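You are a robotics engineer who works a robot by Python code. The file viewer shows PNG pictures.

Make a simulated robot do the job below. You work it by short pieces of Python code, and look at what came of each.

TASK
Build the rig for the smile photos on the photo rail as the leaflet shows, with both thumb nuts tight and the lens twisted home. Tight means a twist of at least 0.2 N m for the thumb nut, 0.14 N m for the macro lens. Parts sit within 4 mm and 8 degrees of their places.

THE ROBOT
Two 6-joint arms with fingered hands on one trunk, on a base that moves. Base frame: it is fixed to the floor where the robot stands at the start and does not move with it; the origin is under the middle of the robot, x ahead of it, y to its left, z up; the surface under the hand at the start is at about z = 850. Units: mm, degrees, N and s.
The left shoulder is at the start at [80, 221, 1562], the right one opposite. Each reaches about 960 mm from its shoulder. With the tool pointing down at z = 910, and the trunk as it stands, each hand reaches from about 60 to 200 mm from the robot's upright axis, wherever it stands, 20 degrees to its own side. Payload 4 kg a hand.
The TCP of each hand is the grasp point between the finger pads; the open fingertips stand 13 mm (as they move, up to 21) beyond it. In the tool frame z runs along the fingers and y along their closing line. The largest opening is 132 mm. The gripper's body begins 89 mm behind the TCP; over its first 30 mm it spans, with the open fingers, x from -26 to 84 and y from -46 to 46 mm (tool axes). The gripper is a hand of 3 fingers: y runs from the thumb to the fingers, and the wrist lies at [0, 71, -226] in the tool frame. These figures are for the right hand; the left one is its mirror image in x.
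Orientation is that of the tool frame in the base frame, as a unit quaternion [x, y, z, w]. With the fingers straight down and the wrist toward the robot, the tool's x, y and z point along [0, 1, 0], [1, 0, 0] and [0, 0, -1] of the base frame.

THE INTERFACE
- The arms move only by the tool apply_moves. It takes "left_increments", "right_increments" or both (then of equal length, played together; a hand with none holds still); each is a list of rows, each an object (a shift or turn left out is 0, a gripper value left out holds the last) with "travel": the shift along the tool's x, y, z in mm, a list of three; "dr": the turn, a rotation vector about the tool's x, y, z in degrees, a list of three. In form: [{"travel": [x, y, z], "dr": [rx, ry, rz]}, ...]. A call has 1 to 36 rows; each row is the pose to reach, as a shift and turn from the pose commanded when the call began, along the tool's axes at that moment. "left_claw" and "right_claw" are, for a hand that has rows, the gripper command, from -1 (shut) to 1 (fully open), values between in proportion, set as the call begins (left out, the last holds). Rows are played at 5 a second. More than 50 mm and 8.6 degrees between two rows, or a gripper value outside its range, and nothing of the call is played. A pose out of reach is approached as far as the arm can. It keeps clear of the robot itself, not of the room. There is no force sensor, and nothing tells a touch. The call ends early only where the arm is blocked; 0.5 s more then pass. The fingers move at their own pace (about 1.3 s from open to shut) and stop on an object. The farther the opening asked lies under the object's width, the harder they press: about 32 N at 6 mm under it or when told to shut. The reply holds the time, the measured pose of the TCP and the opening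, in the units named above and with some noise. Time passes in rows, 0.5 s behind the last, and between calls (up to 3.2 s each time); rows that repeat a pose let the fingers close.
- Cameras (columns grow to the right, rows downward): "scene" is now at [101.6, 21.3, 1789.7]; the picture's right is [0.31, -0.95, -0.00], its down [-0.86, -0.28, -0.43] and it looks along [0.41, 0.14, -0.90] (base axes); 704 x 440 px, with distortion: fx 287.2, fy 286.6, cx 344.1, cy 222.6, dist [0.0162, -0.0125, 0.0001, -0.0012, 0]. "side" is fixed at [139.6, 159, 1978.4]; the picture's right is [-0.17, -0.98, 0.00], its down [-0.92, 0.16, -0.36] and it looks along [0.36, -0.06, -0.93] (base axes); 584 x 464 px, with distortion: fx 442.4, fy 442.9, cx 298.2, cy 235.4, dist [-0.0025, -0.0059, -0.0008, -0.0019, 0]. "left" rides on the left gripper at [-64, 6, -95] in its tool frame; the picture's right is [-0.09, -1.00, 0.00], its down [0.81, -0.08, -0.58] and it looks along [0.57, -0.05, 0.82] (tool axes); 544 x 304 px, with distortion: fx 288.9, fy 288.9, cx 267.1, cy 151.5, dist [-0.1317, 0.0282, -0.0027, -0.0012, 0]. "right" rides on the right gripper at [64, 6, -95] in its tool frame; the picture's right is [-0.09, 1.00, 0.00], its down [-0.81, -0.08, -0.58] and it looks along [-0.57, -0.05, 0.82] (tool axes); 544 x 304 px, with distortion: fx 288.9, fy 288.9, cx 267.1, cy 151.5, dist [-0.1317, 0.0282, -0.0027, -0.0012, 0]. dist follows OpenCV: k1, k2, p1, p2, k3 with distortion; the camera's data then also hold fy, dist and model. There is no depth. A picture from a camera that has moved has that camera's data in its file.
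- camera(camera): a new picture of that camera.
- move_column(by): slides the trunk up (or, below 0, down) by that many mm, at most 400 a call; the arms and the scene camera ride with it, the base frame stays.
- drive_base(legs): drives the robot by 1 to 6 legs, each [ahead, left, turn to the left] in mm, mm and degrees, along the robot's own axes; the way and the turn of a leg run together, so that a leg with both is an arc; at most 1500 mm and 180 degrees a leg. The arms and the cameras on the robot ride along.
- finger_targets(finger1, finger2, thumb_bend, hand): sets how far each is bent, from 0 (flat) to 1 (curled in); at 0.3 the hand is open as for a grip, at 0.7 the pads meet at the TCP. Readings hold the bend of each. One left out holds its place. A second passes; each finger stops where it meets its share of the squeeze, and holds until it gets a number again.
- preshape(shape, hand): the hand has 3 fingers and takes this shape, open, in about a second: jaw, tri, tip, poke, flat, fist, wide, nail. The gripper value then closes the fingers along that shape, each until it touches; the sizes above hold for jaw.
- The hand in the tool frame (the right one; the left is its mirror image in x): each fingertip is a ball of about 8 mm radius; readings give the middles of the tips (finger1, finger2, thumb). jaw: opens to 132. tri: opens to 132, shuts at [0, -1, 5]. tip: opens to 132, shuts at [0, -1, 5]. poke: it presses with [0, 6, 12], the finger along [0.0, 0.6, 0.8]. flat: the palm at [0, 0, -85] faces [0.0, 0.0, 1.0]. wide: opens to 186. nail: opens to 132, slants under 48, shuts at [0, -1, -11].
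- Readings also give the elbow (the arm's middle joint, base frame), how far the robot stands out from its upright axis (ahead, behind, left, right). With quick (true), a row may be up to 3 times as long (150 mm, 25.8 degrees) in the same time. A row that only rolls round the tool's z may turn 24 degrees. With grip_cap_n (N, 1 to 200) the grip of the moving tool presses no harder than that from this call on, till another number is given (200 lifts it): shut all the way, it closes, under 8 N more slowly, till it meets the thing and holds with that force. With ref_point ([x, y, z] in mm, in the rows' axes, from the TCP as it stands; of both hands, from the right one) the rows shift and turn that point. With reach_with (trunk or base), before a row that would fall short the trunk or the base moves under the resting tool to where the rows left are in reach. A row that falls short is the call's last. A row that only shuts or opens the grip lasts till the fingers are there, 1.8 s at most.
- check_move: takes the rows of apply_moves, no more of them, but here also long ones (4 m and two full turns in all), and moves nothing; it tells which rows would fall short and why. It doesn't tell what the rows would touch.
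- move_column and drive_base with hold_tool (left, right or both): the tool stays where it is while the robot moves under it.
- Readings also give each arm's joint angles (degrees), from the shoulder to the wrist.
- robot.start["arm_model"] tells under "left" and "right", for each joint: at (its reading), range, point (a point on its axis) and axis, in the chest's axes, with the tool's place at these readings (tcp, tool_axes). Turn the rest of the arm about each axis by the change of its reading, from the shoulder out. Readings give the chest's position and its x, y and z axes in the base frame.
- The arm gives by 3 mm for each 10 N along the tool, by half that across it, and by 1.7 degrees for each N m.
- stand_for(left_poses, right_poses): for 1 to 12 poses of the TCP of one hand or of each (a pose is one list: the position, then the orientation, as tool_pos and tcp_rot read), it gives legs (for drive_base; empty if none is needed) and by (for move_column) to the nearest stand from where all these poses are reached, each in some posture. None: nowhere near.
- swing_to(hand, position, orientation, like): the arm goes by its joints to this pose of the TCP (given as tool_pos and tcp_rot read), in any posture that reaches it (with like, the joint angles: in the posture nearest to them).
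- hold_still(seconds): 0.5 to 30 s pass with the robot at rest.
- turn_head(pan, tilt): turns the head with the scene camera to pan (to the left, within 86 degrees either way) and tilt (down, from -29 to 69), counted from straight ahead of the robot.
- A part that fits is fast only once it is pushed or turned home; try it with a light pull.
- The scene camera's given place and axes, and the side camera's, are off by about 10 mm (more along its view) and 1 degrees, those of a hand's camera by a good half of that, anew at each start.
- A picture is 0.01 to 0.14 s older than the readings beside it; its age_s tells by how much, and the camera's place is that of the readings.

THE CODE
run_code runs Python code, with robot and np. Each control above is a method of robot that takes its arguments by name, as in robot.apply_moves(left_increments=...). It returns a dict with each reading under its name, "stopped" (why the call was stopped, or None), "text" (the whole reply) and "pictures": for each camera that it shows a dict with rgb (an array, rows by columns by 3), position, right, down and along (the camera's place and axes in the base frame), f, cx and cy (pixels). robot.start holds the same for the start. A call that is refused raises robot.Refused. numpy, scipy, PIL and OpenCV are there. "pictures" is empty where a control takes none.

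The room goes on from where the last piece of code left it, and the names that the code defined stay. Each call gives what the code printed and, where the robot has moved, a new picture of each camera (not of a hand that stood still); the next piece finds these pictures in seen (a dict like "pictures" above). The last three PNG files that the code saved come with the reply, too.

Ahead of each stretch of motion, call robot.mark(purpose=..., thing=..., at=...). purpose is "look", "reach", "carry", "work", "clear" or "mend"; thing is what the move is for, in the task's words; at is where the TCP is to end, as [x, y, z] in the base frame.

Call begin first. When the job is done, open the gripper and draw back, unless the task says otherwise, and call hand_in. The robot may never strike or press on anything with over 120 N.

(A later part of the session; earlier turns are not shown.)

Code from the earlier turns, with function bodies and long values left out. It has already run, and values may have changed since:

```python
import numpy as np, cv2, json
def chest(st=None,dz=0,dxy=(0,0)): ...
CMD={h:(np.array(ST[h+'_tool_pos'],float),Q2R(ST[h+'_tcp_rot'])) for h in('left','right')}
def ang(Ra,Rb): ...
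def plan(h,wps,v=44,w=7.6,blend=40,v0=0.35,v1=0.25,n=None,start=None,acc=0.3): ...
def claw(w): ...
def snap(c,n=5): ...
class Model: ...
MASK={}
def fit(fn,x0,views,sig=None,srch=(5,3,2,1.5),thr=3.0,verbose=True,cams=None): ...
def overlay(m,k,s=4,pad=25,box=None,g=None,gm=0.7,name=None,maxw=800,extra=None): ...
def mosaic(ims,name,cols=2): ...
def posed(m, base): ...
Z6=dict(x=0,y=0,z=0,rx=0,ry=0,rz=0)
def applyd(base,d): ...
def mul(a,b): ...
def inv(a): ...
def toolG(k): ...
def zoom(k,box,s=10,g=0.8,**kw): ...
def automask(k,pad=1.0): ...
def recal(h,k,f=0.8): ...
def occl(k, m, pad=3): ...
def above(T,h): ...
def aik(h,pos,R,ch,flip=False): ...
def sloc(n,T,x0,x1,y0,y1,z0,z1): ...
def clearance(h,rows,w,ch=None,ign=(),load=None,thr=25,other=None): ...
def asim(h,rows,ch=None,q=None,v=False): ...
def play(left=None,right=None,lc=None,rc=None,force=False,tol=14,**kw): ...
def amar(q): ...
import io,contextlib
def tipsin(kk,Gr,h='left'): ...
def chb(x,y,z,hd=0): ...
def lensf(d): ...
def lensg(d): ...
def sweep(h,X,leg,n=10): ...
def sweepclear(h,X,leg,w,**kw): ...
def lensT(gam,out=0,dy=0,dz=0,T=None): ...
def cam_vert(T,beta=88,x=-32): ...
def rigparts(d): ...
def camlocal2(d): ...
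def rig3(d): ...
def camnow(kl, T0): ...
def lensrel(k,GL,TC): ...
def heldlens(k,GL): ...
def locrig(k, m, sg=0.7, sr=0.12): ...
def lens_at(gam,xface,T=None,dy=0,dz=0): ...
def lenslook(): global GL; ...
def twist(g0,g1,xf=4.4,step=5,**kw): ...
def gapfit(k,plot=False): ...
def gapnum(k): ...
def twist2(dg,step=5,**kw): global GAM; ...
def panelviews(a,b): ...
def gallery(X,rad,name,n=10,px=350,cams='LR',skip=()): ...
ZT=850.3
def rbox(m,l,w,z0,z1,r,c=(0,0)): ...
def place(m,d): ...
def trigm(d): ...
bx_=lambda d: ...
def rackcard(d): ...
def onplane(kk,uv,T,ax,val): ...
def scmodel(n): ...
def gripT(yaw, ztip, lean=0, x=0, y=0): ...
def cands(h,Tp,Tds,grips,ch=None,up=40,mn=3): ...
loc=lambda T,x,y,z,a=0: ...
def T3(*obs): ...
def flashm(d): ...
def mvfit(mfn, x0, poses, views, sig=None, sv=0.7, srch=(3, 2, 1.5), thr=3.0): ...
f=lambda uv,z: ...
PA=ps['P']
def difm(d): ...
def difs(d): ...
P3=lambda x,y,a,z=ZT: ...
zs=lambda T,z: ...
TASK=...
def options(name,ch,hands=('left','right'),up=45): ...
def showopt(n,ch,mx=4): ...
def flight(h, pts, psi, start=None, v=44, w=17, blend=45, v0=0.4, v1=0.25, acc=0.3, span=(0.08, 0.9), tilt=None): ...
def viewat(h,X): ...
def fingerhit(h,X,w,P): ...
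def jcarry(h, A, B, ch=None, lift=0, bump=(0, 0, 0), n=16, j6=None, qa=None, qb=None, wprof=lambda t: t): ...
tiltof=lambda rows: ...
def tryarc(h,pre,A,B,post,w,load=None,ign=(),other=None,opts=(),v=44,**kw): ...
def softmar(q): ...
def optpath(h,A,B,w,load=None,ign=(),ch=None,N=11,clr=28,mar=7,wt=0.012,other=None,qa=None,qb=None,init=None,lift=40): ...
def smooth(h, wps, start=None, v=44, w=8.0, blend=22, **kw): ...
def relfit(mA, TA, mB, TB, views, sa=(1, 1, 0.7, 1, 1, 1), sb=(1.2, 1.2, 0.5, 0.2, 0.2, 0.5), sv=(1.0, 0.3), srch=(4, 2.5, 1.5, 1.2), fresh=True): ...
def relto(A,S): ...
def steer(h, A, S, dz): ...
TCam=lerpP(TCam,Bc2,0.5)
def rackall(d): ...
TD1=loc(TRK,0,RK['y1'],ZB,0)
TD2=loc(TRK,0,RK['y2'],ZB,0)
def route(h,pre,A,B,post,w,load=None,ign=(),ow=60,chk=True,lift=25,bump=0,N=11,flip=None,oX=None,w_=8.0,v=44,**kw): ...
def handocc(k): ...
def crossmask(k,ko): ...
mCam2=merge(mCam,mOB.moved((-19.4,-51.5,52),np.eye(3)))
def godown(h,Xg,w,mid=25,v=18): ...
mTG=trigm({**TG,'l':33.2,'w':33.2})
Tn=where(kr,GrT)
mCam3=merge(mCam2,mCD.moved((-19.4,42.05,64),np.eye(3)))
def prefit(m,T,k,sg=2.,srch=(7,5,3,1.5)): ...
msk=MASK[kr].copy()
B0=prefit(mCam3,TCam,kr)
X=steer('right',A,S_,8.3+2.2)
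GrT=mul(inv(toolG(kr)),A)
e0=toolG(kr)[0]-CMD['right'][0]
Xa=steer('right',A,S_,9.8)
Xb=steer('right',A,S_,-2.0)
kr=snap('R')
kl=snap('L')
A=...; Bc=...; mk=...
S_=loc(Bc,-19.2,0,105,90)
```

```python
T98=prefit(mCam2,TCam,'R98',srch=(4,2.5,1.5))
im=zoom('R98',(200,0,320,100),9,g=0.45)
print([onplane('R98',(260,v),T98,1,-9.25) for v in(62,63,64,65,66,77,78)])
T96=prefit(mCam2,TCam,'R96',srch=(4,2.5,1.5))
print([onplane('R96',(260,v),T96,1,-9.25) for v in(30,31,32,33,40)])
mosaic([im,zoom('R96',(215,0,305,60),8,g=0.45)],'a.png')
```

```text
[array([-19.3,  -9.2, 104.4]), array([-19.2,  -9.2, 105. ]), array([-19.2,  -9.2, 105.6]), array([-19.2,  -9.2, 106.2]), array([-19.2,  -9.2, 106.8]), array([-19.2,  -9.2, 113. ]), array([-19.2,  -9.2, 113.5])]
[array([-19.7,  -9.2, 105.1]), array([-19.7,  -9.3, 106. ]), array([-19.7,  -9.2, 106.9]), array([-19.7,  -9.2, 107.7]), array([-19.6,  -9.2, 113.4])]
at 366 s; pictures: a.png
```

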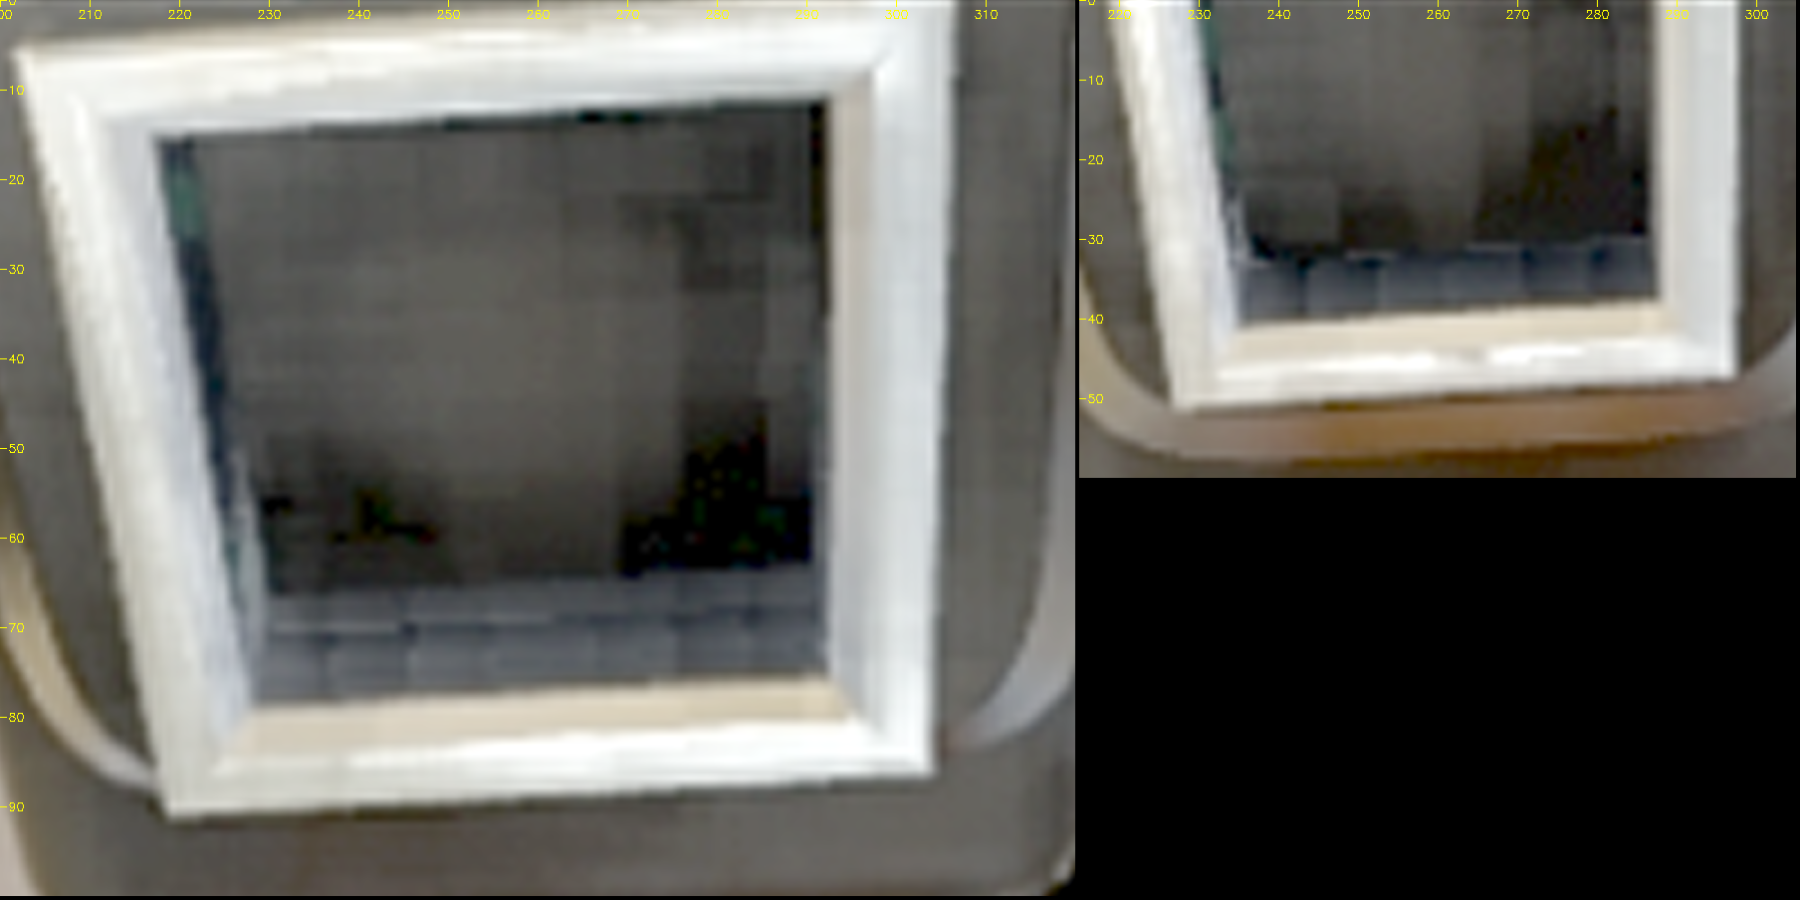

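```python
sloc('trigger',loc(TCam,-19.2,0,106.5),-16.7,16.7,-16.7,16.7,0,31)
TASK['d1>N']=(TD1,TASK['d1>N'][1],[(0,58),(180,58)]); TASK['d2>F']=(TD2,TASK['d2>F'][1],[(0,58),(180,58)])
TASK['d1>F']=(TD1,TASK['d2>F'][1],[(0,58),(180,58)]); TASK['d2>N']=(TD2,TASK['d1>N'][1],[(0,58),(180,58)])
TASK['pC>F']=(TASK['pC>N'][0],TASK['pB>F'][1],TASK['pC>N'][2]); TASK['pB>N']=(TASK['pB>F'][0],TASK['pC>N'][1],TASK['pC>N'][2])
TASK['P1>N']=(TASK['P1>F'][0],TASK['P2>N'][1],TASK['P1>F'][2]); TASK['P2>F']=(TASK['P2>N'][0],TASK['P1>F'][1],TASK['P1>F'][2])
def options(name,ch,hands=('left','right'),up=45,leans=(0,-12,12,-22,22)):
    Tp,Tds,gs=TASK[name]; out=[]
    for h in hands:
        for yaw,zt in gs:
          for ln in leans:
            Gt=gripT(yaw,zt,ln); Xp=mul(Tp,Gt); qp=aik(h,*Xp,ch); mp=min(amar(qp),amar(aik(h,*above(Xp,up),ch)))
            if mp<0: continue
            for i,Td in enumerate(Tds):
                Xd=mul(Td,Gt); qd=aik(h,*Xd,ch); md=min(amar(qd),amar(aik(h,*above(Xd,up),ch)))
                if md>=0: out.append((min(mp,md),h,yaw,i,qp,qd,ln))
    return sorted(out,key=lambda a:-(min(a[0],14)-abs(a[6])*0.25))
def showopt(n,ch,mx=6,**kw):
    seen_=set()
    for m_,h,yaw,i,qp,qd,ln in options(n,ch,**kw):
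        key=(h,qp[5]>0,qd[5]>0)
        if key in seen_: continue
        seen_.add(key); print('  %-5s m%2d %-5s yaw%3d ln%3d v%d'%(n,m_,h,yaw,ln,i),qp.round().astype(int).tolist(),'->',qd.round().astype(int).tolist())
for n in['pA>N','pA>F','pC>N','pC>M','pC>F','pB>F','pB>M','fA>N','fB>F','fA>F','fB>N','d1>N','d2>F','d1>F','d2>N','P1>F','P2>N','P1>N','P2>F','stage','ljaw','ujaw','bg']: showopt(n,chest())
```

```text
pA>N  m15 left  yaw270 ln  0 v0 [-6, 13, 78, -40, -94, -86] -> [-62, -13, 110, -38, -83, -109]
  pA>N  m15 left  yaw270 ln  0 v3 [-6, 13, 78, -40, -94, -86] -> [-42, -18, 114, 26, -65, 137]
  pA>N  m11 left  yaw 90 ln  0 v1 [11, 14, 76, 40, -97, 81] -> [-42, -18, 114, 26, -65, 137]
  pA>N  m11 left  yaw 90 ln  0 v2 [11, 14, 76, 40, -97, 81] -> [-62, -13, 110, -38, -83, -109]
  pA>N  m19 right yaw180 ln 12 v1 [-47, 34, 43, -31, -45, -112] -> [-42, -28, 120, -16, -53, -138]
  pA>N  m16 right yaw180 ln 12 v2 [-47, 34, 43, -31, -45, -112] -> [-26, -13, 109, 42, -93, 114]
  pA>N  m26 right yaw270 ln-12 v0 [-44, 34, 43, 30, -44, 114] -> [-60, -18, 113, -38, -77, -131]
  pA>N  m20 right yaw270 ln-12 v1 [-44, 34, 43, 30, -44, 114] -> [-33, -27, 119, 35, -68, 103]
  pA>F  m15 left  yaw270 ln  0 v1 [-6, 13, 78, -40, -94, -86] -> [-42, 28, 59, -40, -89, -86]
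  pA>F  m14 left  yaw270 ln  0 v3 [-6, 13, 78, -40, -94, -86] -> [-28, 31, 54, 39, -94, 77]
  pA>F  m11 left  yaw 90 ln  0 v1 [11, 14, 76, 40, -97, 81] -> [-28, 31, 54, 39, -94, 77]
  pA>F  m11 left  yaw 90 ln  0 v3 [11, 14, 76, 40, -97, 81] -> [-42, 28, 59, -40, -89, -86]
  pA>F  m28 right yaw180 ln 12 v1 [-47, 34, 43, -31, -45, -112] -> [-20, 1, 95, -31, -68, -111]
  pA>F  m28 right yaw180 ln 12 v2 [-47, 34, 43, -31, -45, -112] -> [-5, 10, 85, 36, -73, 135]
  pA>F  m24 right yaw270 ln-12 v0 [-44, 34, 43, 30, -44, 114] -> [-26, 15, 78, -41, -85, -117]
  pA>F  m28 right yaw270 ln-12 v1 [-44, 34, 43, 30, -44, 114] -> [-15, 0, 96, 16, -57, 137]
  pC>N  m18 left  yaw 90 ln  0 v1 [-73, 40, 33, 28, -40, 136] -> [-42, -18, 114, 26, -65, 137]
  pC>N  m18 left  yaw 90 ln  0 v2 [-73, 40, 33, 28, -40, 136] -> [-62, -13, 110, -38, -83, -109]
  pC>N  m21 left  yaw180 ln-12 v0 [-80, 38, 37, -42, -56, -88] -> [-35, -13, 109, 36, -75, 136]
  pC>N  m21 left  yaw180 ln-12 v1 [-80, 38, 37, -42, -56, -88] -> [-58, -20, 115, -35, -70, -103]
  pC>N  m19 right yaw180 ln 12 v1 [70, -22, 112, 41, -79, 121] -> [-42, -28, 120, -16, -53, -138]
  pC>N  m16 right yaw180 ln 12 v2 [70, -22, 112, 41, -79, 121] -> [-26, -13, 109, 42, -93, 114]
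  pC>N  m 8 right yaw 90 ln-22 v2 [28, -14, 103, -45, -95, -117] -> [-64, -14, 107, -44, -85, -133]
  pC>N  m 8 right yaw 90 ln-22 v3 [28, -14, 103, -45, -95, -117] -> [-38, -32, 120, 32, -54, 100]
  pC>M  m18 left  yaw 90 ln  0 v1 [-73, 40, 33, 28, -40, 136] -> [-59, 26, 60, 33, -61, 123]
  pC>M  m18 left  yaw 90 ln  0 v2 [-73, 40, 33, 28, -40, 136] -> [-70, 27, 58, -35, -64, -117]
  pC>M  m21 left  yaw180 ln-12 v0 [-80, 38, 37, -42, -56, -88] -> [-56, 35, 45, 41, -65, 121]
  pC>M  m21 left  yaw180 ln-12 v1 [-80, 38, 37, -42, -56, -88] -> [-66, 20, 69, -28, -56, -117]
  pC>M  m17 right yaw180 ln 12 v0 [70, -22, 112, 41, -79, 121] -> [2, -23, 115, -42, -92, -73]
  pC>M  m 4 right yaw180 ln  0 v2 [63, -28, 117, 34, -65, 120] -> [33, -15, 110, 40, -105, 80]
  pC>M  m 8 right yaw 90 ln-22 v2 [28, -14, 103, -45, -95, -117] -> [-4, -26, 115, -35, -59, -158]
  pC>M  m 0 right yaw 90 ln-12 v3 [30, -19, 110, -41, -87, -113] -> [37, -22, 115, 42, -96, 69]
  pC>F  m14 left  yaw 90 ln  0 v1 [-73, 40, 33, 28, -40, 136] -> [-28, 31, 54, 39, -94, 77]
  pC>F  m18 left  yaw 90 ln  0 v3 [-73, 40, 33, 28, -40, 136] -> [-42, 28, 59, -40, -89, -86]
  pC>F  m21 left  yaw180 ln-12 v2 [-80, 38, 37, -42, -56, -88] -> [-43, 19, 72, -41, -83, -81]
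  pC>F  m22 right yaw180 ln 12 v1 [70, -22, 112, 41, -79, 121] -> [-20, 1, 95, -31, -68, -111]
  pC>F  m22 right yaw180 ln 12 v2 [70, -22, 112, 41, -79, 121] -> [-5, 10, 85, 36, -73, 135]
  pC>F  m11 left  yaw180 ln-12 v0 [-80, 38, 37, -42, -56, -88] -> [-29, 45, 27, 37, -92, 78]
  pC>F  m 8 right yaw 90 ln-22 v2 [28, -14, 103, -45, -95, -117] -> [-28, 21, 67, -45, -89, -119]
  pC>F  m 8 right yaw 90 ln-22 v3 [28, -14, 103, -45, -95, -117] -> [-20, -3, 97, 5, -50, 141]
  pB>F  m31 right yaw 90 ln  0 v2 [39, 26, 58, -38, -67, -108] -> [-23, 8, 88, -36, -78, -114]
  pB>F  m32 right yaw 90 ln  0 v3 [39, 26, 58, -38, -67, -108] -> [-10, 4, 92, 27, -66, 136]
  pB>F  m31 right yaw180 ln  0 v1 [49, 22, 64, 29, -56, 131] -> [-23, 8, 88, -36, -78, -114]
  pB>F  m32 right yaw180 ln  0 v2 [49, 22, 64, 29, -56, 131] -> [-10, 4, 92, 27, -66, 136]
  pB>M  m17 right yaw 90 ln 12 v1 [41, 18, 69, -33, -60, -106] -> [2, -23, 115, -42, -92, -73]
  pB>M  m17 right yaw180 ln 12 v0 [53, 28, 53, 39, -61, 129] -> [2, -23, 115, -42, -92, -73]
  pB>M  m 4 right yaw 90 ln  0 v3 [39, 26, 58, -38, -67, -108] -> [33, -15, 110, 40, -105, 80]
  pB>M  m 4 right yaw180 ln  0 v2 [49, 22, 64, 29, -56, 131] -> [33, -15, 110, 40, -105, 80]
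  fA>N  m19 left  yaw270 ln  0 v0 [-11, 11, 79, -22, -56, -144] -> [-62, -13, 117, -38, -89, -114]
  fA>N  m14 right yaw270 ln  0 v0 [-39, 34, 44, -20, -41, -148] -> [-52, -23, 126, -27, -72, -136]
  fB>F  m14 right yaw270 ln-22 v0 [11, 12, 75, 45, -94, 50] -> [-28, 20, 76, -45, -95, -125]
  fA>F  m19 right yaw270 ln  0 v0 [-39, 34, 44, -20, -41, -148] -> [-23, 8, 95, -35, -84, -119]
  fA>F  m 1 left  yaw270 ln-22 v0 [-1, 6, 83, 5, -44, -156] -> [-24, 18, 79, 30, -63, 167]
  fB>N  m15 right yaw270 ln-22 v0 [11, 12, 75, 45, -94, 50] -> [-64, -13, 115, -44, -91, -138]
  d1>N  m 4 right yaw180 ln  0 v1 [37, 30, 53, 9, -43, 166] -> [-24, -20, 128, 39, -95, 112]
  d2>F  m13 right yaw180 ln  0 v1 [44, 34, 46, 16, -42, 155] -> [-8, 3, 106, 26, -78, 140]
  d1>F  m15 right yaw180 ln 22 v1 [46, 37, 38, 41, -46, 148] -> [0, 12, 92, 43, -89, 143]
  d2>N  m12 right yaw180 ln  0 v1 [44, 34, 46, 16, -42, 155] -> [-24, -20, 128, 39, -95, 112]
  P1>F  m24 right yaw 90 ln  0 v1 [19, 1, 88, -28, -59, -133] -> [-10, 6, 102, 25, -76, 141]
  P1>F  m21 right yaw180 ln  0 v0 [33, 5, 84, 38, -73, 108] -> [-23, 9, 98, -35, -87, -121]
  P1>F  m 6 right yaw  0 ln 22 v1 [10, 8, 77, -41, -103, -37] -> [-17, -3, 109, -25, -69, -113]
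  P2>N  m14 right yaw 90 ln  0 v1 [49, 6, 82, -40, -92, -84] -> [-29, -19, 127, 37, -91, 116]
  P2>N  m12 right yaw270 ln  0 v0 [68, 7, 80, 39, -97, 78] -> [-29, -19, 127, 37, -91, 116]
  P2>N  m 8 right yaw180 ln 22 v0 [73, -2, 89, 36, -56, 157] -> [-32, -31, 132, 1, -56, -149]
  P2>N  m 0 right yaw180 ln-22 v0 [45, -5, 91, -30, -51, -167] -> [-65, -12, 119, -44, -94, -141]
  P1>N  m14 right yaw 90 ln  0 v1 [19, 1, 88, -28, -59, -133] -> [-29, -19, 127, 37, -91, 116]
  P1>N  m11 right yaw180 ln  0 v0 [33, 5, 84, 38, -73, 108] -> [-52, -23, 129, -27, -77, -138]
  P1>N  m 6 right yaw  0 ln 22 v1 [10, 8, 77, -41, -103, -37] -> [-32, -31, 132, 1, -56, -149]
  P2>F  m17 right yaw 90 ln  0 v1 [49, 6, 82, -40, -92, -84] -> [-10, 6, 102, 25, -76, 141]
  P2>F  m12 right yaw270 ln  0 v0 [68, 7, 80, 39, -97, 78] -> [-10, 6, 102, 25, -76, 141]
  P2>F  m 9 right yaw180 ln 22 v0 [73, -2, 89, 36, -56, 157] -> [-17, -3, 109, -25, -69, -113]
  P2>F  m 0 right yaw180 ln-22 v0 [45, -5, 91, -30, -51, -167] -> [-28, 21, 79, -45, -98, -128]
  stage m14 right yaw 90 ln 12 v1 [-4, 36, 35, -39, -87, -46] -> [2, -23, 119, -42, -95, -75]
  stage m 4 right yaw270 ln  0 v3 [11, 30, 45, 42, -68, 93] -> [4, -16, 114, -41, -104, -86]
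  stage m 1 right yaw180 ln  0 v2 [1, 22, 59, -24, -46, -142] -> [33, -15, 114, 40, -107, 83]
  stage m 1 right yaw270 ln  0 v1 [11, 30, 45, 42, -68, 93] -> [33, -15, 114, 40, -107, 83]
  ljaw  m 5 right yaw 90 ln-22 v0 [15, 6, 76, 34, -49, 97] -> [-4, -26, 122, -33, -64, -162]
  ujaw  m 1 right yaw 90 ln-22 v0 [35, 14, 68, -39, -104, -95] -> [-4, -26, 128, -31, -70, -166]
  bg    m 1 right yaw 90 ln  0 v0 [19, 37, 54, -7, -51, -169] -> [19, -16, 124, -41, -102, -104]
at 366 s; pictures: none, as the robot has not moved
```

```python
import itertools
def nodes(name,ch,h='right',mn=7):
    Tp,Tds,gs=TASK[name]; best={}
    for m_,h_,yaw,i,qp,qd,ln in options(name,ch,hands=(h,)):
        if m_<mn: continue
        key=(qp[5]>0,qd[5]>0)
        if key not in best:
            Gt=gripT(yaw,dict(gs)[yaw],ln); best[key]=(name,yaw,ln,i,round(m_),qp,qd,mul(Tp,Gt),mul(Tds[i],Gt))
    return list(best.values())
def tcost(Xa,qa,fa,Xb,qb,fb):
    d=np.linalg.norm(Xa[0]-Xb[0])/42+3; same=qa[5]*qb[5]>0
    if fb and abs(qb[3])<22: return 1e3
    if same: return max(d,ang(Xa[1],Xb[1])/8+2) if fa==fb else 1e3
    if fa!=fb: return max(d,(abs(qa[4])+abs(qb[4]))/8+2)+3
    return 1e3 if fa else max(d,abs(qa[5]-qb[5])*1.1/8+2)
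def dp(seq,NS,start):
    cur={0:(0,start,[])}
    for n in seq:
        nx={}
        for c,(X,q,f),path in cur.values():
            for nd in NS[n]:
                for f1 in(False,True):
                    c1=c+tcost(X,q,f,nd[7],nd[5],f1)+abs(nd[2])*0.15+max(0,12-nd[4])*0.5
                    if c1>=1e3: continue
                    for f2 in(False,True):
                        c2=c1+tcost(nd[7],nd[5],f1,nd[8],nd[6],f2); key=(nd[6][5]>0,f2)
                        if c2<1e3 and c2<nx.get(key,(1e9,))[0]: nx[key]=(c2,(nd[8],nd[6],f2),path+['%s y%d l%d v%d m%d %s%s>%s%s'%(*nd[:5],'+' if nd[5][5]>0 else '-','f'*f1,'+' if nd[6][5]>0 else '-','f'*f2)])
        cur=nx
        if not cur: return (1e9,None,[])
    return min(cur.values(),key=lambda a:a[0])
TASK['stage']=(TASK['stage'][0],TASK['stage'][1],TASK['stage'][2])
names=['pB>F','pB>M','pC>F','pC>M','fB>F','d1>N','d2>F','d1>F','d2>N','P1>F','P2>N','P1>N','P2>F','stage','ljaw','ujaw','bg']
stands={'now':chest()}
for bx,by,hd,z in [(90,0,15,1528),(90,0,0,1500),(90,-50,0,1500),(90,-50,15,1528),(90,50,0,1500),(90,50,15,1528),(90,50,-15,1500),(90,-20,-10,1480),(54,56,10,1500),(54,56,0,1470),(90,0,15,1580),(90,-60,10,1480)]: stands[(bx,by,hd,z)]=chb(bx,by,z,hd)
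NSs={s:{n:nodes(n,ch) for n in names} for s,ch in stands.items()}
start=(CMD['right'],aik('right',*CMD['right'],chest()),True)
S6=[['pB>F','pC>M'],['pC>M','pB>F'],['pB>M','pC>F'],['pC>F','pB>M']]
S8=[list(a)+list(b) for P_ in(['P1>F','P2>N'],['P1>N','P2>F']) for a in itertools.permutations(P_) for D_ in(['d1>F','d2>N'],['d1>N','d2>F']) for b in itertools.permutations(D_)]
out=[]
for s in stands:
    for sw in(0,2,3,5,7):
        best=(1e9,None,[])
        for a in S6:
            for b in S8:
                for e in(['ujaw','bg'],):
                    seq=a+['fB>F']+b+['stage','ljaw']+e; NS={n:NSs['now' if i<sw else s][n] for i,n in enumerate(seq)}
                    r=dp(seq,NS,start)
                    if r[0]<best[0]: best=r
        if best[0]<1e8: out.append((round(best[0]),s,sw,best[2]))
for o in sorted(out,key=lambda a:a[0])[:8]: print(o)
```

```text
at 366 s; pictures: none, as the robot has not moved
```

```python
for s in stands: print(s,[n for n in names if not NSs[s][n]])
for n in['stage','ljaw','ujaw','bg']:
    for s in[(90,0,0,1500),(90,-50,0,1500),(90,-20,-10,1480)]:
        print(s); showopt(n,stands[s])
```

```text
now ['d1>N', 'ljaw', 'ujaw', 'bg']
(90, 0, 15, 1528) ['d1>N', 'd1>F', 'd2>N', 'bg']
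(90, 0, 0, 1500) ['d1>N', 'd2>F', 'd1>F', 'd2>N', 'ujaw', 'bg']
(90, -50, 0, 1500) ['fB>F', 'd1>N', 'd2>F', 'd1>F', 'd2>N', 'stage', 'bg']
(90, -50, 15, 1528) ['d2>F', 'd2>N', 'bg']
(90, 50, 0, 1500) ['d1>N', 'd2>F', 'd1>F', 'd2>N', 'ljaw', 'ujaw', 'bg']
(90, 50, 15, 1528) ['d1>N', 'ujaw', 'bg']
(90, 50, -15, 1500) ['fB>F', 'd1>N', 'd2>F', 'd1>F', 'd2>N', 'stage', 'ljaw', 'ujaw', 'bg']
(90, -20, -10, 1480) ['fB>F', 'd1>N', 'd2>F', 'd1>F', 'd2>N', 'stage', 'bg']
(54, 56, 10, 1500) ['d1>N', 'd2>F', 'd1>F', 'd2>N', 'ljaw', 'ujaw', 'bg']
(54, 56, 0, 1470) ['d1>N', 'd2>F', 'd1>F', 'd2>N', 'ljaw', 'ujaw', 'bg']
(90, 0, 15, 1580) ['d1>N', 'd2>F', 'd1>F', 'd2>N', 'bg']
(90, -60, 10, 1480) ['d2>F', 'd2>N', 'bg']
(90, 0, 0, 1500)
  stage m24 left  yaw 90 ln  0 v1 [0, 36, 40, 41, -78, 82] -> [-31, -1, 105, 28, -75, 135]
  stage m24 left  yaw 90 ln  0 v2 [0, 36, 40, 41, -78, 82] -> [-46, 1, 103, -34, -82, -122]
  stage m23 left  yaw270 ln-12 v0 [-15, 30, 50, -42, -84, -63] -> [-42, -6, 109, -28, -72, -118]
  stage m23 left  yaw270 ln-12 v3 [-15, 30, 50, -42, -84, -63] -> [-27, 4, 99, 37, -83, 136]
  stage m15 right yaw270 ln-22 v1 [-31, 40, 31, 42, -40, 86] -> [-19, -15, 116, 39, -78, 86]
  stage m11 right yaw270 ln-22 v0 [-31, 40, 31, 42, -40, 86] -> [-45, -5, 107, -37, -75, -155]
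  stage m 6 right yaw180 ln 22 v0 [-29, 43, 25, -6, -23, -140] -> [-44, -8, 110, -46, -103, -61]
(90, -50, 0, 1500)
  stage m23 left  yaw 90 ln  0 v1 [5, 37, 39, 41, -81, 78] -> [-24, -5, 109, 31, -79, 129]
  stage m23 left  yaw 90 ln  0 v2 [5, 37, 39, 41, -81, 78] -> [-41, -5, 109, -32, -80, -127]
  stage m17 left  yaw270 ln  0 v0 [-9, 40, 33, -40, -84, -71] -> [-41, -5, 109, -32, -80, -127]
  stage m17 left  yaw270 ln  0 v3 [-9, 40, 33, -40, -84, -71] -> [-24, -5, 109, 31, -79, 129]
(90, -20, -10, 1480)
  stage m20 left  yaw 90 ln  0 v1 [14, 27, 60, 40, -89, 86] -> [-19, -8, 116, 29, -79, 135]
  stage m20 left  yaw 90 ln  0 v2 [14, 27, 60, 40, -89, 86] -> [-37, -7, 114, -34, -86, -124]
  stage m14 left  yaw270 ln  0 v0 [-1, 29, 55, -39, -94, -77] -> [-37, -7, 114, -34, -86, -124]
  stage m14 left  yaw270 ln  0 v3 [-1, 29, 55, -39, -94, -77] -> [-19, -8, 116, 29, -79, 135]
(90, 0, 0, 1500)
  ljaw  m29 left  yaw 90 ln-12 v0 [-24, 30, 48, -43, -78, -68] -> [-42, -5, 111, -28, -75, -120]
  ljaw  m 8 right yaw 90 ln  0 v0 [-21, 42, 28, 42, -52, 105] -> [-32, -10, 117, -12, -69, -162]
(90, -50, 0, 1500)
  ljaw  m20 left  yaw 90 ln  0 v0 [-18, 38, 35, -41, -80, -77] -> [-41, -4, 111, -32, -82, -128]
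  ljaw  m15 right yaw 90 ln-12 v0 [-28, 37, 37, 33, -42, 111] -> [-46, -2, 108, -29, -76, -153]
(90, -20, -10, 1480)
  ljaw  m19 left  yaw 90 ln  0 v0 [-11, 29, 55, -40, -89, -82] -> [-37, -6, 117, -34, -88, -126]
  ljaw  m 8 right yaw 90 ln-12 v0 [-35, 44, 28, 36, -42, 104] -> [-49, 1, 109, -26, -76, -160]
(90, 0, 0, 1500)
  ujaw  m18 left  yaw 90 ln  0 v0 [-38, 30, 50, 39, -65, 106] -> [-46, 3, 111, -34, -90, -127]
  ujaw  m 4 right yaw 90 ln  0 v0 [-13, 11, 80, -38, -105, -72] -> [-32, -8, 123, -12, -76, -163]
(90, -50, 0, 1500)
  ujaw  m20 left  yaw 90 ln  0 v0 [-33, 24, 61, 39, -71, 105] -> [-41, -3, 117, -32, -88, -132]
  ujaw  m10 right yaw 90 ln 22 v0 [-25, 2, 88, -44, -98, -50] -> [-24, -9, 120, 10, -67, -161]
(90, -20, -10, 1480)
  ujaw  m14 left  yaw 90 ln  0 v0 [-27, 19, 71, 37, -73, 111] -> [-37, -4, 122, -34, -94, -130]
  ujaw  m 7 right yaw 90 ln 12 v0 [-28, 11, 82, -41, -102, -63] -> [-35, -2, 119, 2, -75, -164]
(90, 0, 0, 1500)
(90, -50, 0, 1500)
  bg    m 6 left  yaw 90 ln-12 v0 [-9, 54, 25, 2, -38, -165] -> [-28, 9, 102, 36, -89, 143]
(90, -20, -10, 1480)
  bg    m11 left  yaw 90 ln  0 v0 [-5, 45, 47, -14, -54, -158] -> [-27, 2, 115, 24, -84, 146]
at 366 s; pictures: none, as the robot has not moved
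```

```python
S8b=S8
out=[]
for s in['now',(90,50,15,1528),(90,-50,15,1528)]:
  for sw in((0,) if s=='now' else(0,2,3)):
    for a in S6:
        best=(1e9,None,[])
        for b in S8b:
            seq=a+['fB>F']+b; r=dp(seq,{n:NSs['now' if i<sw else s][n] for i,n in enumerate(seq)},start)
            if r[0]<best[0]: best=r
        if best[0]<1e8: out.append((round(best[0]),s,sw,best[2]))
for o in sorted(out,key=lambda a:a[0])[:10]: print(o)
print([o for o in out if o[1]=='now'])
```

```text
(241, (90, 50, 15, 1528), 0, ['pC>M y90 l-12 v2 m11 -f>-f', 'pB>F y90 l0 v3 m30 -f>+', 'fB>F y270 l0 v0 m11 +>-f', 'P1>N y90 l0 v1 m18 -f>+', 'P2>F y270 l0 v0 m16 +>+', 'd1>F y180 l22 v1 m10 +>+', 'd2>N y180 l0 v1 m7 +>+'])
(243, (90, 50, 15, 1528), 0, ['pB>M y90 l22 v1 m17 -f>-f', 'pC>F y90 l-12 v3 m15 -f>+', 'fB>F y270 l0 v0 m11 +>-f', 'P1>N y90 l0 v1 m18 -f>+', 'P2>F y270 l0 v0 m16 +>+', 'd1>F y180 l22 v1 m10 +>+', 'd2>N y180 l0 v1 m7 +>+'])
(243, (90, 50, 15, 1528), 0, ['pC>F y90 l-12 v2 m15 -f>-f', 'pB>M y180 l0 v2 m10 +>+', 'fB>F y270 l0 v0 m11 +>-f', 'P1>N y90 l0 v1 m18 -f>+', 'P2>F y270 l0 v0 m16 +>+', 'd1>F y180 l22 v1 m10 +>+', 'd2>N y180 l0 v1 m7 +>+'])
(244, 'now', 0, ['pB>M y90 l12 v1 m17 -f>-f', 'pC>F y90 l-22 v3 m8 -f>+', 'fB>F y270 l-22 v0 m15 +>-f', 'P1>N y90 l0 v1 m14 -f>+', 'P2>F y270 l0 v0 m12 +>+', 'd1>F y180 l22 v1 m15 +>+', 'd2>N y180 l0 v1 m13 +>+'])
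(244, (90, 50, 15, 1528), 2, ['pC>M y90 l-22 v2 m8 -f>-f', 'pB>F y90 l0 v3 m33 -f>+', 'fB>F y270 l0 v0 m11 +>-f', 'P1>N y90 l0 v1 m18 -f>+', 'P2>F y270 l0 v0 m16 +>+', 'd1>F y180 l22 v1 m10 +>+', 'd2>N y180 l0 v1 m7 +>+'])
(244, (90, 50, 15, 1528), 2, ['pB>M y90 l12 v1 m17 -f>-f', 'pC>F y90 l-22 v3 m8 -f>+', 'fB>F y270 l0 v0 m11 +>-f', 'P1>N y90 l0 v1 m18 -f>+', 'P2>F y270 l0 v0 m16 +>+', 'd1>F y180 l22 v1 m10 +>+', 'd2>N y180 l0 v1 m7 +>+'])
(245, 'now', 0, ['pC>M y90 l-22 v2 m8 -f>-f', 'pB>F y90 l0 v3 m33 -f>+', 'fB>F y270 l-22 v0 m15 +>-f', 'P1>N y90 l0 v1 m14 -f>+', 'P2>F y270 l0 v0 m12 +>+', 'd1>F y180 l22 v1 m15 +>+', 'd2>N y180 l0 v1 m13 +>+'])
(248, (90, 50, 15, 1528), 3, ['pB>M y90 l12 v1 m17 -f>-f', 'pC>F y90 l-22 v3 m8 -f>+', 'fB>F y270 l-22 v0 m15 +>-f', 'P1>N y90 l0 v1 m18 -f>+', 'P2>F y270 l0 v0 m16 +>+', 'd1>F y180 l22 v1 m10 +>+', 'd2>N y180 l0 v1 m7 +>+'])
(249, (90, 50, 15, 1528), 3, ['pC>M y90 l-22 v2 m8 -f>-f', 'pB>F y90 l0 v3 m33 -f>+', 'fB>F y270 l-22 v0 m15 +>-f', 'P1>N y90 l0 v1 m18 -f>+', 'P2>F y270 l0 v0 m16 +>+', 'd1>F y180 l22 v1 m10 +>+', 'd2>N y180 l0 v1 m7 +>+'])
(255, (90, 50, 15, 1528), 0, ['pB>F y90 l0 v2 m32 -f>-f', 'pC>M y90 l-12 v2 m11 -f>-f', 'fB>F y270 l0 v0 m11 +>-f', 'P1>N y90 l0 v1 m18 -f>+', 'P2>F y270 l0 v0 m16 +>+', 'd1>F y180 l22 v1 m10 +>+', 'd2>N y180 l0 v1 m7 +>+'])
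[(257, 'now', 0, ['pB>F y90 l0 v2 m31 -f>-f', 'pC>M y90 l-22 v2 m8 -f>-f', 'fB>F y270 l-22 v0 m15 +>-f', 'P1>N y90 l0 v1 m14 -f>+', 'P2>F y270 l0 v0 m12 +>+', 'd1>F y180 l22 v1 m15 +>+', 'd2>N y180 l0 v1 m13 +>+']), (245, 'now', 0, ['pC>M y90 l-22 v2 m8 -f>-f', 'pB>F y90 l0 v3 m33 -f>+', 'fB>F y270 l-22 v0 m15 +>-f', 'P1>N y90 l0 v1 m14 -f>+', 'P2>F y270 l0 v0 m12 +>+', 'd1>F y180 l22 v1 m15 +>+', 'd2>N y180 l0 v1 m13 +>+']), (244, 'now', 0, ['pB>M y90 l12 v1 m17 -f>-f', 'pC>F y90 l-22 v3 m8 -f>+', 'fB>F y270 l-22 v0 m15 +>-f', 'P1>N y90 l0 v1 m14 -f>+', 'P2>F y270 l0 v0 m12 +>+', 'd1>F y180 l22 v1 m15 +>+', 'd2>N y180 l0 v1 m13 +>+']), (258, 'now', 0, ['pC>F y90 l-22 v2 m8 -f>-f', 'pB>M y90 l12 v1 m17 -f>-f', 'fB>F y270 l-22 v0 m15 +>-f', 'P1>N y90 l0 v1 m14 -f>+', 'P2>F y270 l0 v0 m12 +>+', 'd1>F y180 l22 v1 m15 +>+', 'd2>N y180 l0 v1 m13 +>+'])]
at 366 s; pictures: none, as the robot has not moved
```

```python
robot.mark(purpose='clear',thing='green trigger',at=(CMD['right'][0]+[0,0,35]).round().tolist())
play(right=[above(CMD['right'],2.5)]*2,rc=claw(44))
kr=snap('R'); kl=snap('L'); automask(kr,0.3); automask(kl,0.3); crossmask(kl,kr)
A,Bc,mk=relfit(mTG,A,mCam3,Bc,[kr,kl],sa=(.6,.6,.6,1,1,.7),sb=(1.2,1.2,0.8,0.3,0.3,0.4),sv=(1.5,0.4),fresh=False); relto(A,loc(Bc,-19.2,0,106.2,90))
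mPost=Model().box((0,0),20,20,0,66.6)
dA=fit(lambda d:place(mPost,d),dict(PA),[kl],srch=(5,3,1.5)); 
overlay(place(mPost,dA),kl,s=8,name='a.png')
recal('right',kr,0.9); recal('left',kl,0.8)
TPB=P3(783.4,-242.3,19.4); GpB=gripT(90,56,12); XgB=mul(TPB,GpB); XhB=above(XgB,45)
TPA=P3(dA['x'],dA['y'],(dA['a']+PA['a'])/2); GpA=gripT(270,56); XgA=mul(TPA,GpA)
rowsL=plan('left',[above(XgA,50),XgA],v=20,w=4.5,blend=25,v0=0.3,v1=0.2); asim('left',rowsL); clearance('left',rowsL,38,thr=40,other=([CMD['right']],44))
rowsR=route('right',[],above(CMD['right'],30),above(XhB,12),[XhB],44,clr=35,ow=40)
```

```text
t 367.0
 right pos [ 406.1  347.3 1050.4] err [-1.81 -1.11  1.66] rot err [ 0.17  0.09 -0.2 ] psi -168.4 w 42.8 q [-47.  12. 103. 144.  94.  56.]
R113 tool [ 405.66  348.46 1050.43] -cmd [-2.25  0.05  1.69] [ 0.12  0.04 -0.15]
L56 tool [ 384.27  510.41 1019.49] -cmd [-0.73  1.31  0.39] [-0.07  0.02 -0.02]
ax=-0.30(0.18) bx=-0.25(0.21) ay=0.21(0.20) by=0.18(0.18) az=1.64(0.16) bz=1.63(0.15) arx=-0.11(0.43) brx=-0.03(0.12) ary=0.32(0.42) bry=0.07(0.16) arz=0.08(0.34) brz=-0.01(0.09) | n {'R113': (443, 445), 'L56': (195, 209)} med 0.23
  part in place frame [ 0.02 -0.    0.77] [-0.14  0.36  0.62]
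x=397.53(0.15) y=534.95(0.10) a=28.46(0.70) | n {'L56': (88, 92)} med 0.10
  left 15 rows, min margin 9 at 0, max dq 4, end [ -6.  12.  78. -40. -94. -86.]
  left clear: postA 9 (tip@13), ARM 18 (fore/palm@11), flashA 21 (tip@14)
  right 20 rows, min margin 15 at 18, max dq 6, end [ 41.  17.  78. 149.  67.  69.]
  tilt 12 [[406, 348, 1063], [457, 274, 1079], [534, 172, 1052], [606, 66, 1026], [674, -43, 1003], [738, -155, 982], [782, -241, 966]]
  right clear: trigger 5 (tip@0), shoe 23 (tip@0), hump 29 (tip@0), postB 29 (tip@19), card 29 (tip@0), ARM 95 (wrist/elbow@0)
   (None, '')
at 367 s; pictures: scene, right, side, a.png
```

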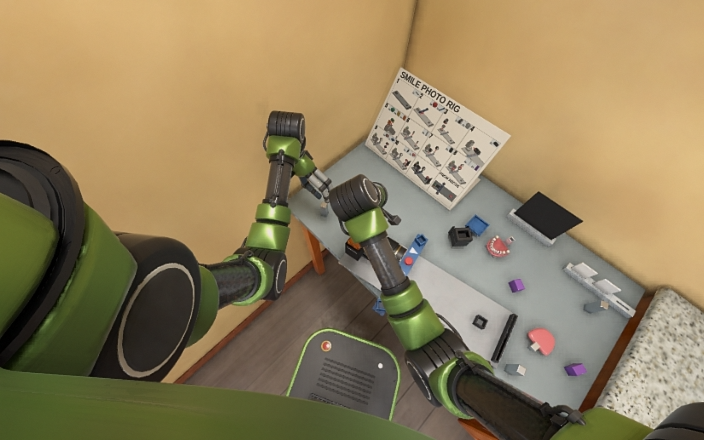

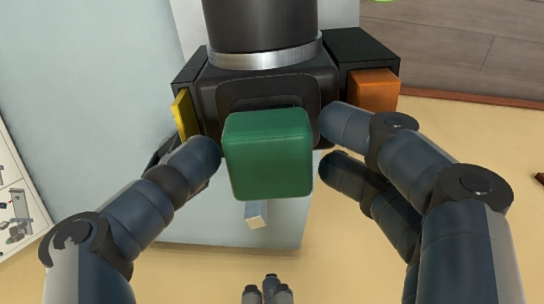

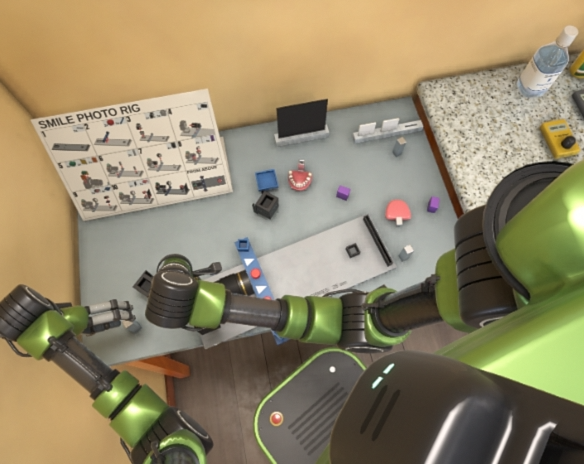

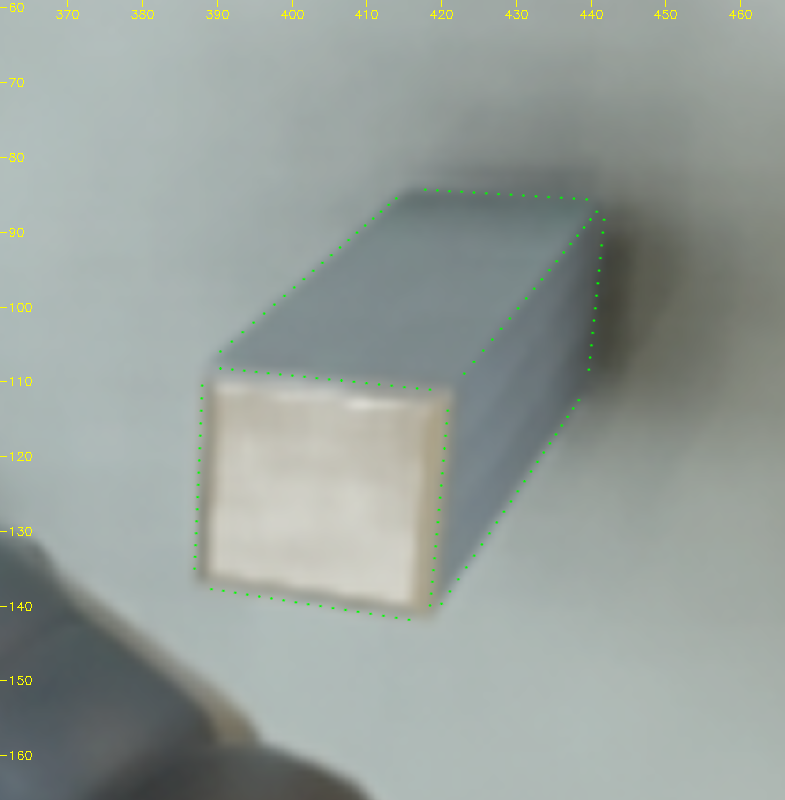

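```python
robot.mark(purpose='reach',thing='grey posts',at=XgA[0].round().tolist())
play(left=[CMD['left']]*4+rowsL,right=rowsR)
kr=snap('R'); kl=snap('L'); automask(kr,0.3); automask(kl,0.3)
dB=fit(lambda d:place(mPost,d),dict(x=783.4,y=-242.3,a=19.4),[kr],srch=(7,4,2.5,1.5))
dA=fit(lambda d:place(mPost,d),{**dA,'z':ZT},[kl],srch=(7,4,2.5,1.5),sig=dict(z=0.8))
print(tipsin(kl,mul(inv(toolG(kl)),P3(**dA)),'left'))
mosaic([overlay(place(mPost,dB),kr,s=6),overlay(place(mPost,dA),kl,s=6)],'a.png')
```

```text
t 372.4
 left pos [398.3 534.1 912.5] err [ 0.77 -0.85  1.7 ] rot err [-0.08 -0.14 -0.07] psi -61.0 w 38.9 q [ -6.  12.  80. -40. -94. -87.]
 right pos [ 786.1 -240.8  957.4] err [3.58 1.81 1.7 ] rot err [ 0.06 -0.11  0.06] psi 109.5 w 44.2 q [ 41.  17.  79. 149.  67.  68.]
R114 tool [ 786.21 -240.6   957.17] -cmd [3.69 2.01 1.47] [ 0.09 -0.19  0.15]
L57 tool [398.47 535.27 912.73] -cmd [0.94 0.32 1.93] [-0.04 -0.1   0.02]
x=783.83(0.11) y=-242.32(0.10) a=19.62(0.69) | n {'R114': (96, 101)} med 0.15
x=397.25(0.15) y=535.75(0.13) a=28.58(0.36) z=850.29(0.28) | n {'L57': (170, 173)} med 0.25
[[-11.1 -28.   57.6]
 [ 14.  -27.4  57.5]
 [  0.3  26.9  58.3]]
at 372 s; pictures: scene, right, left, side, a.png
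```

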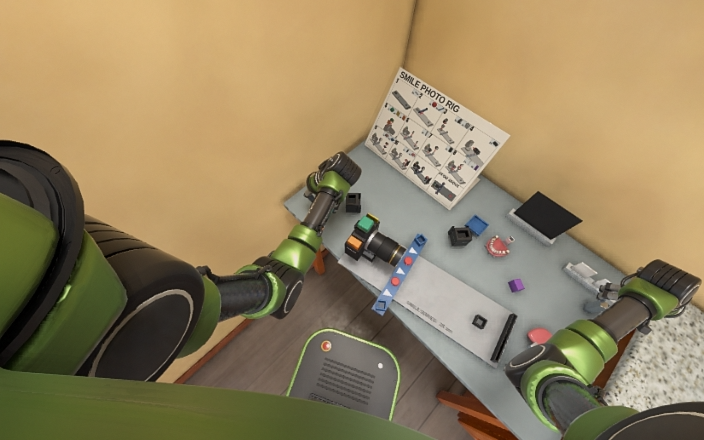

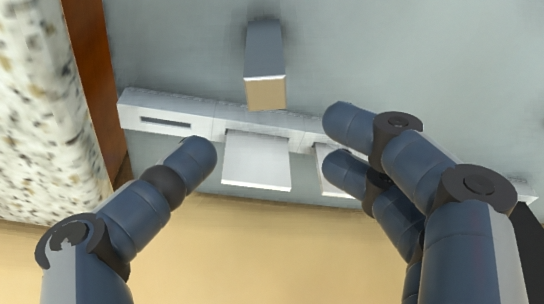

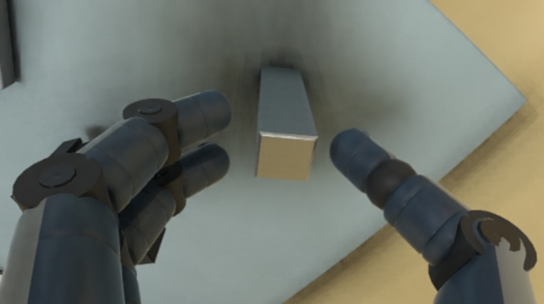

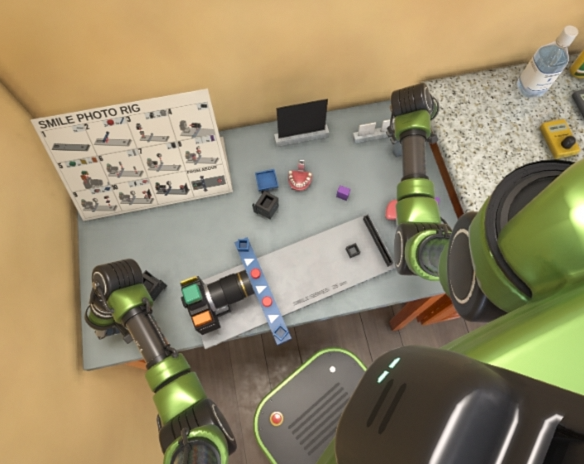

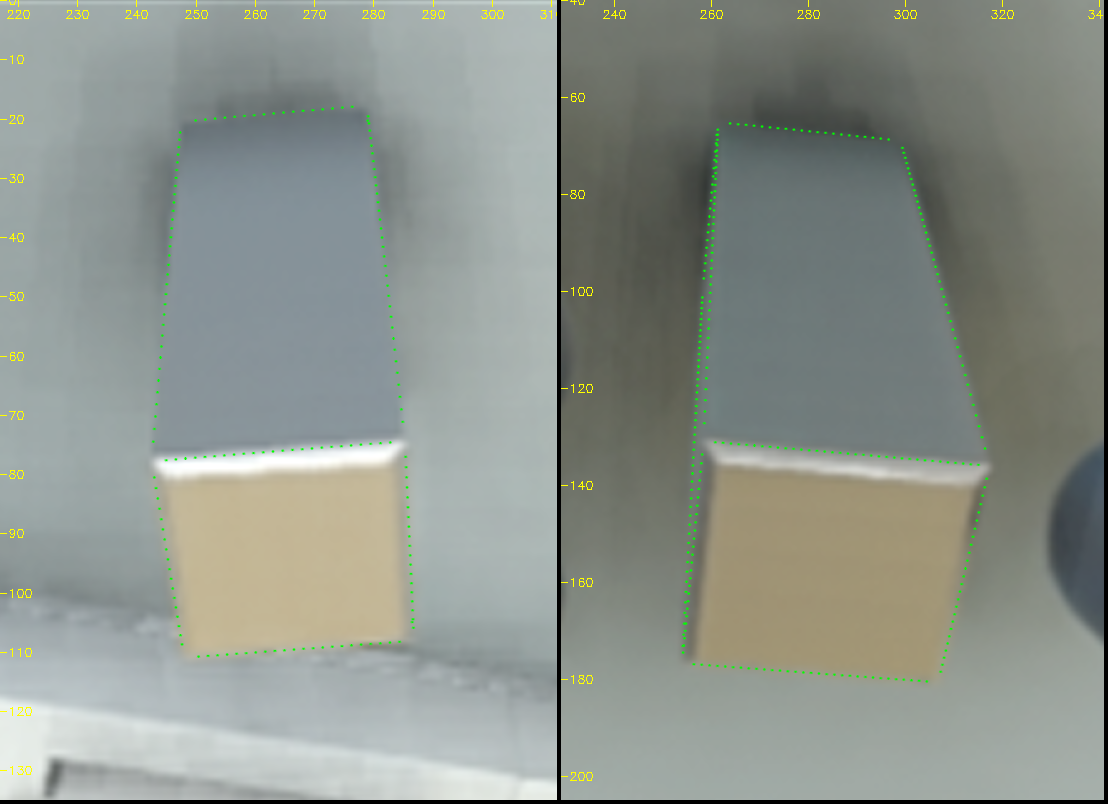

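```python
TPB=P3(**dB); TPA=P3(**dA); recal('right',kr,0.9); XgB=mul(TPB,GpB)
rowsR=plan('right',[XgB],v=16,w=4,v0=0.35,v1=0.25)
XL=(CMD['left'][0]+TPA[1]@[-1.1,0.3,-1.5],CMD['left'][1])
play(left=[XL],right=rowsR,lc=claw(30),rc=claw(31))
kr=snap('R'); kl=snap('L'); automask(kr,0.3); automask(kl,0.3)
dB=fit(lambda d:place(mPost,d),{**dB,'z':ZT},[kr],srch=(5,3,1.5),sig=dict(z=0.8))
dA=fit(lambda d:place(mPost,d),{**dA,'z':ZT},[kl],srch=(5,3,1.5),sig=dict(z=0.8))
print(tipsin(kr,mul(inv(toolG(kr)),P3(**dB)),'right')); print(tipsin(kl,mul(inv(toolG(kl)),P3(**dA)),'left'))
```

```text
t 373.9
 left pos [398.2 535.4 910.3] err [1.78 0.71 1.  ] rot err [-0.11 -0.03 -0.07] psi -61.0 w 30.3 q [ -6.  12.  80. -40. -94. -87.]
 right pos [ 783.1 -241.9  909.9] err [ 0.15  0.73 -0.8 ] rot err [ 0.06 -0.11 -0.16] psi 109.5 w 29.9 q [ 42.  17.  71. 148.  60.  73.]
R115 tool [ 781.82 -241.9   910.2 ] -cmd [-1.13  0.73 -0.5 ] [ 0.03 -0.19 -0.11]
L58 tool [397.9  535.32 910.62] -cmd [1.49 0.63 1.32] [-0.13 -0.11 -0.05]
x=783.15(0.32) y=-241.65(0.13) a=16.62(0.66) z=850.00(0.28) | n {'R115': (129, 139)} med 0.19
x=397.56(0.16) y=535.50(0.13) a=28.68(0.36) z=850.31(0.28) | n {'L58': (176, 177)} med 0.31
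[[-13.1  22.1  53.2]
 [ 11.   23.4  57.7]
 [  1.1 -23.3  56.5]]
[[-12.1 -23.7  55.3]
 [ 12.3 -23.2  55. ]
 [ -0.1  24.5  57. ]]
at 374 s; pictures: scene, right, left, side
```

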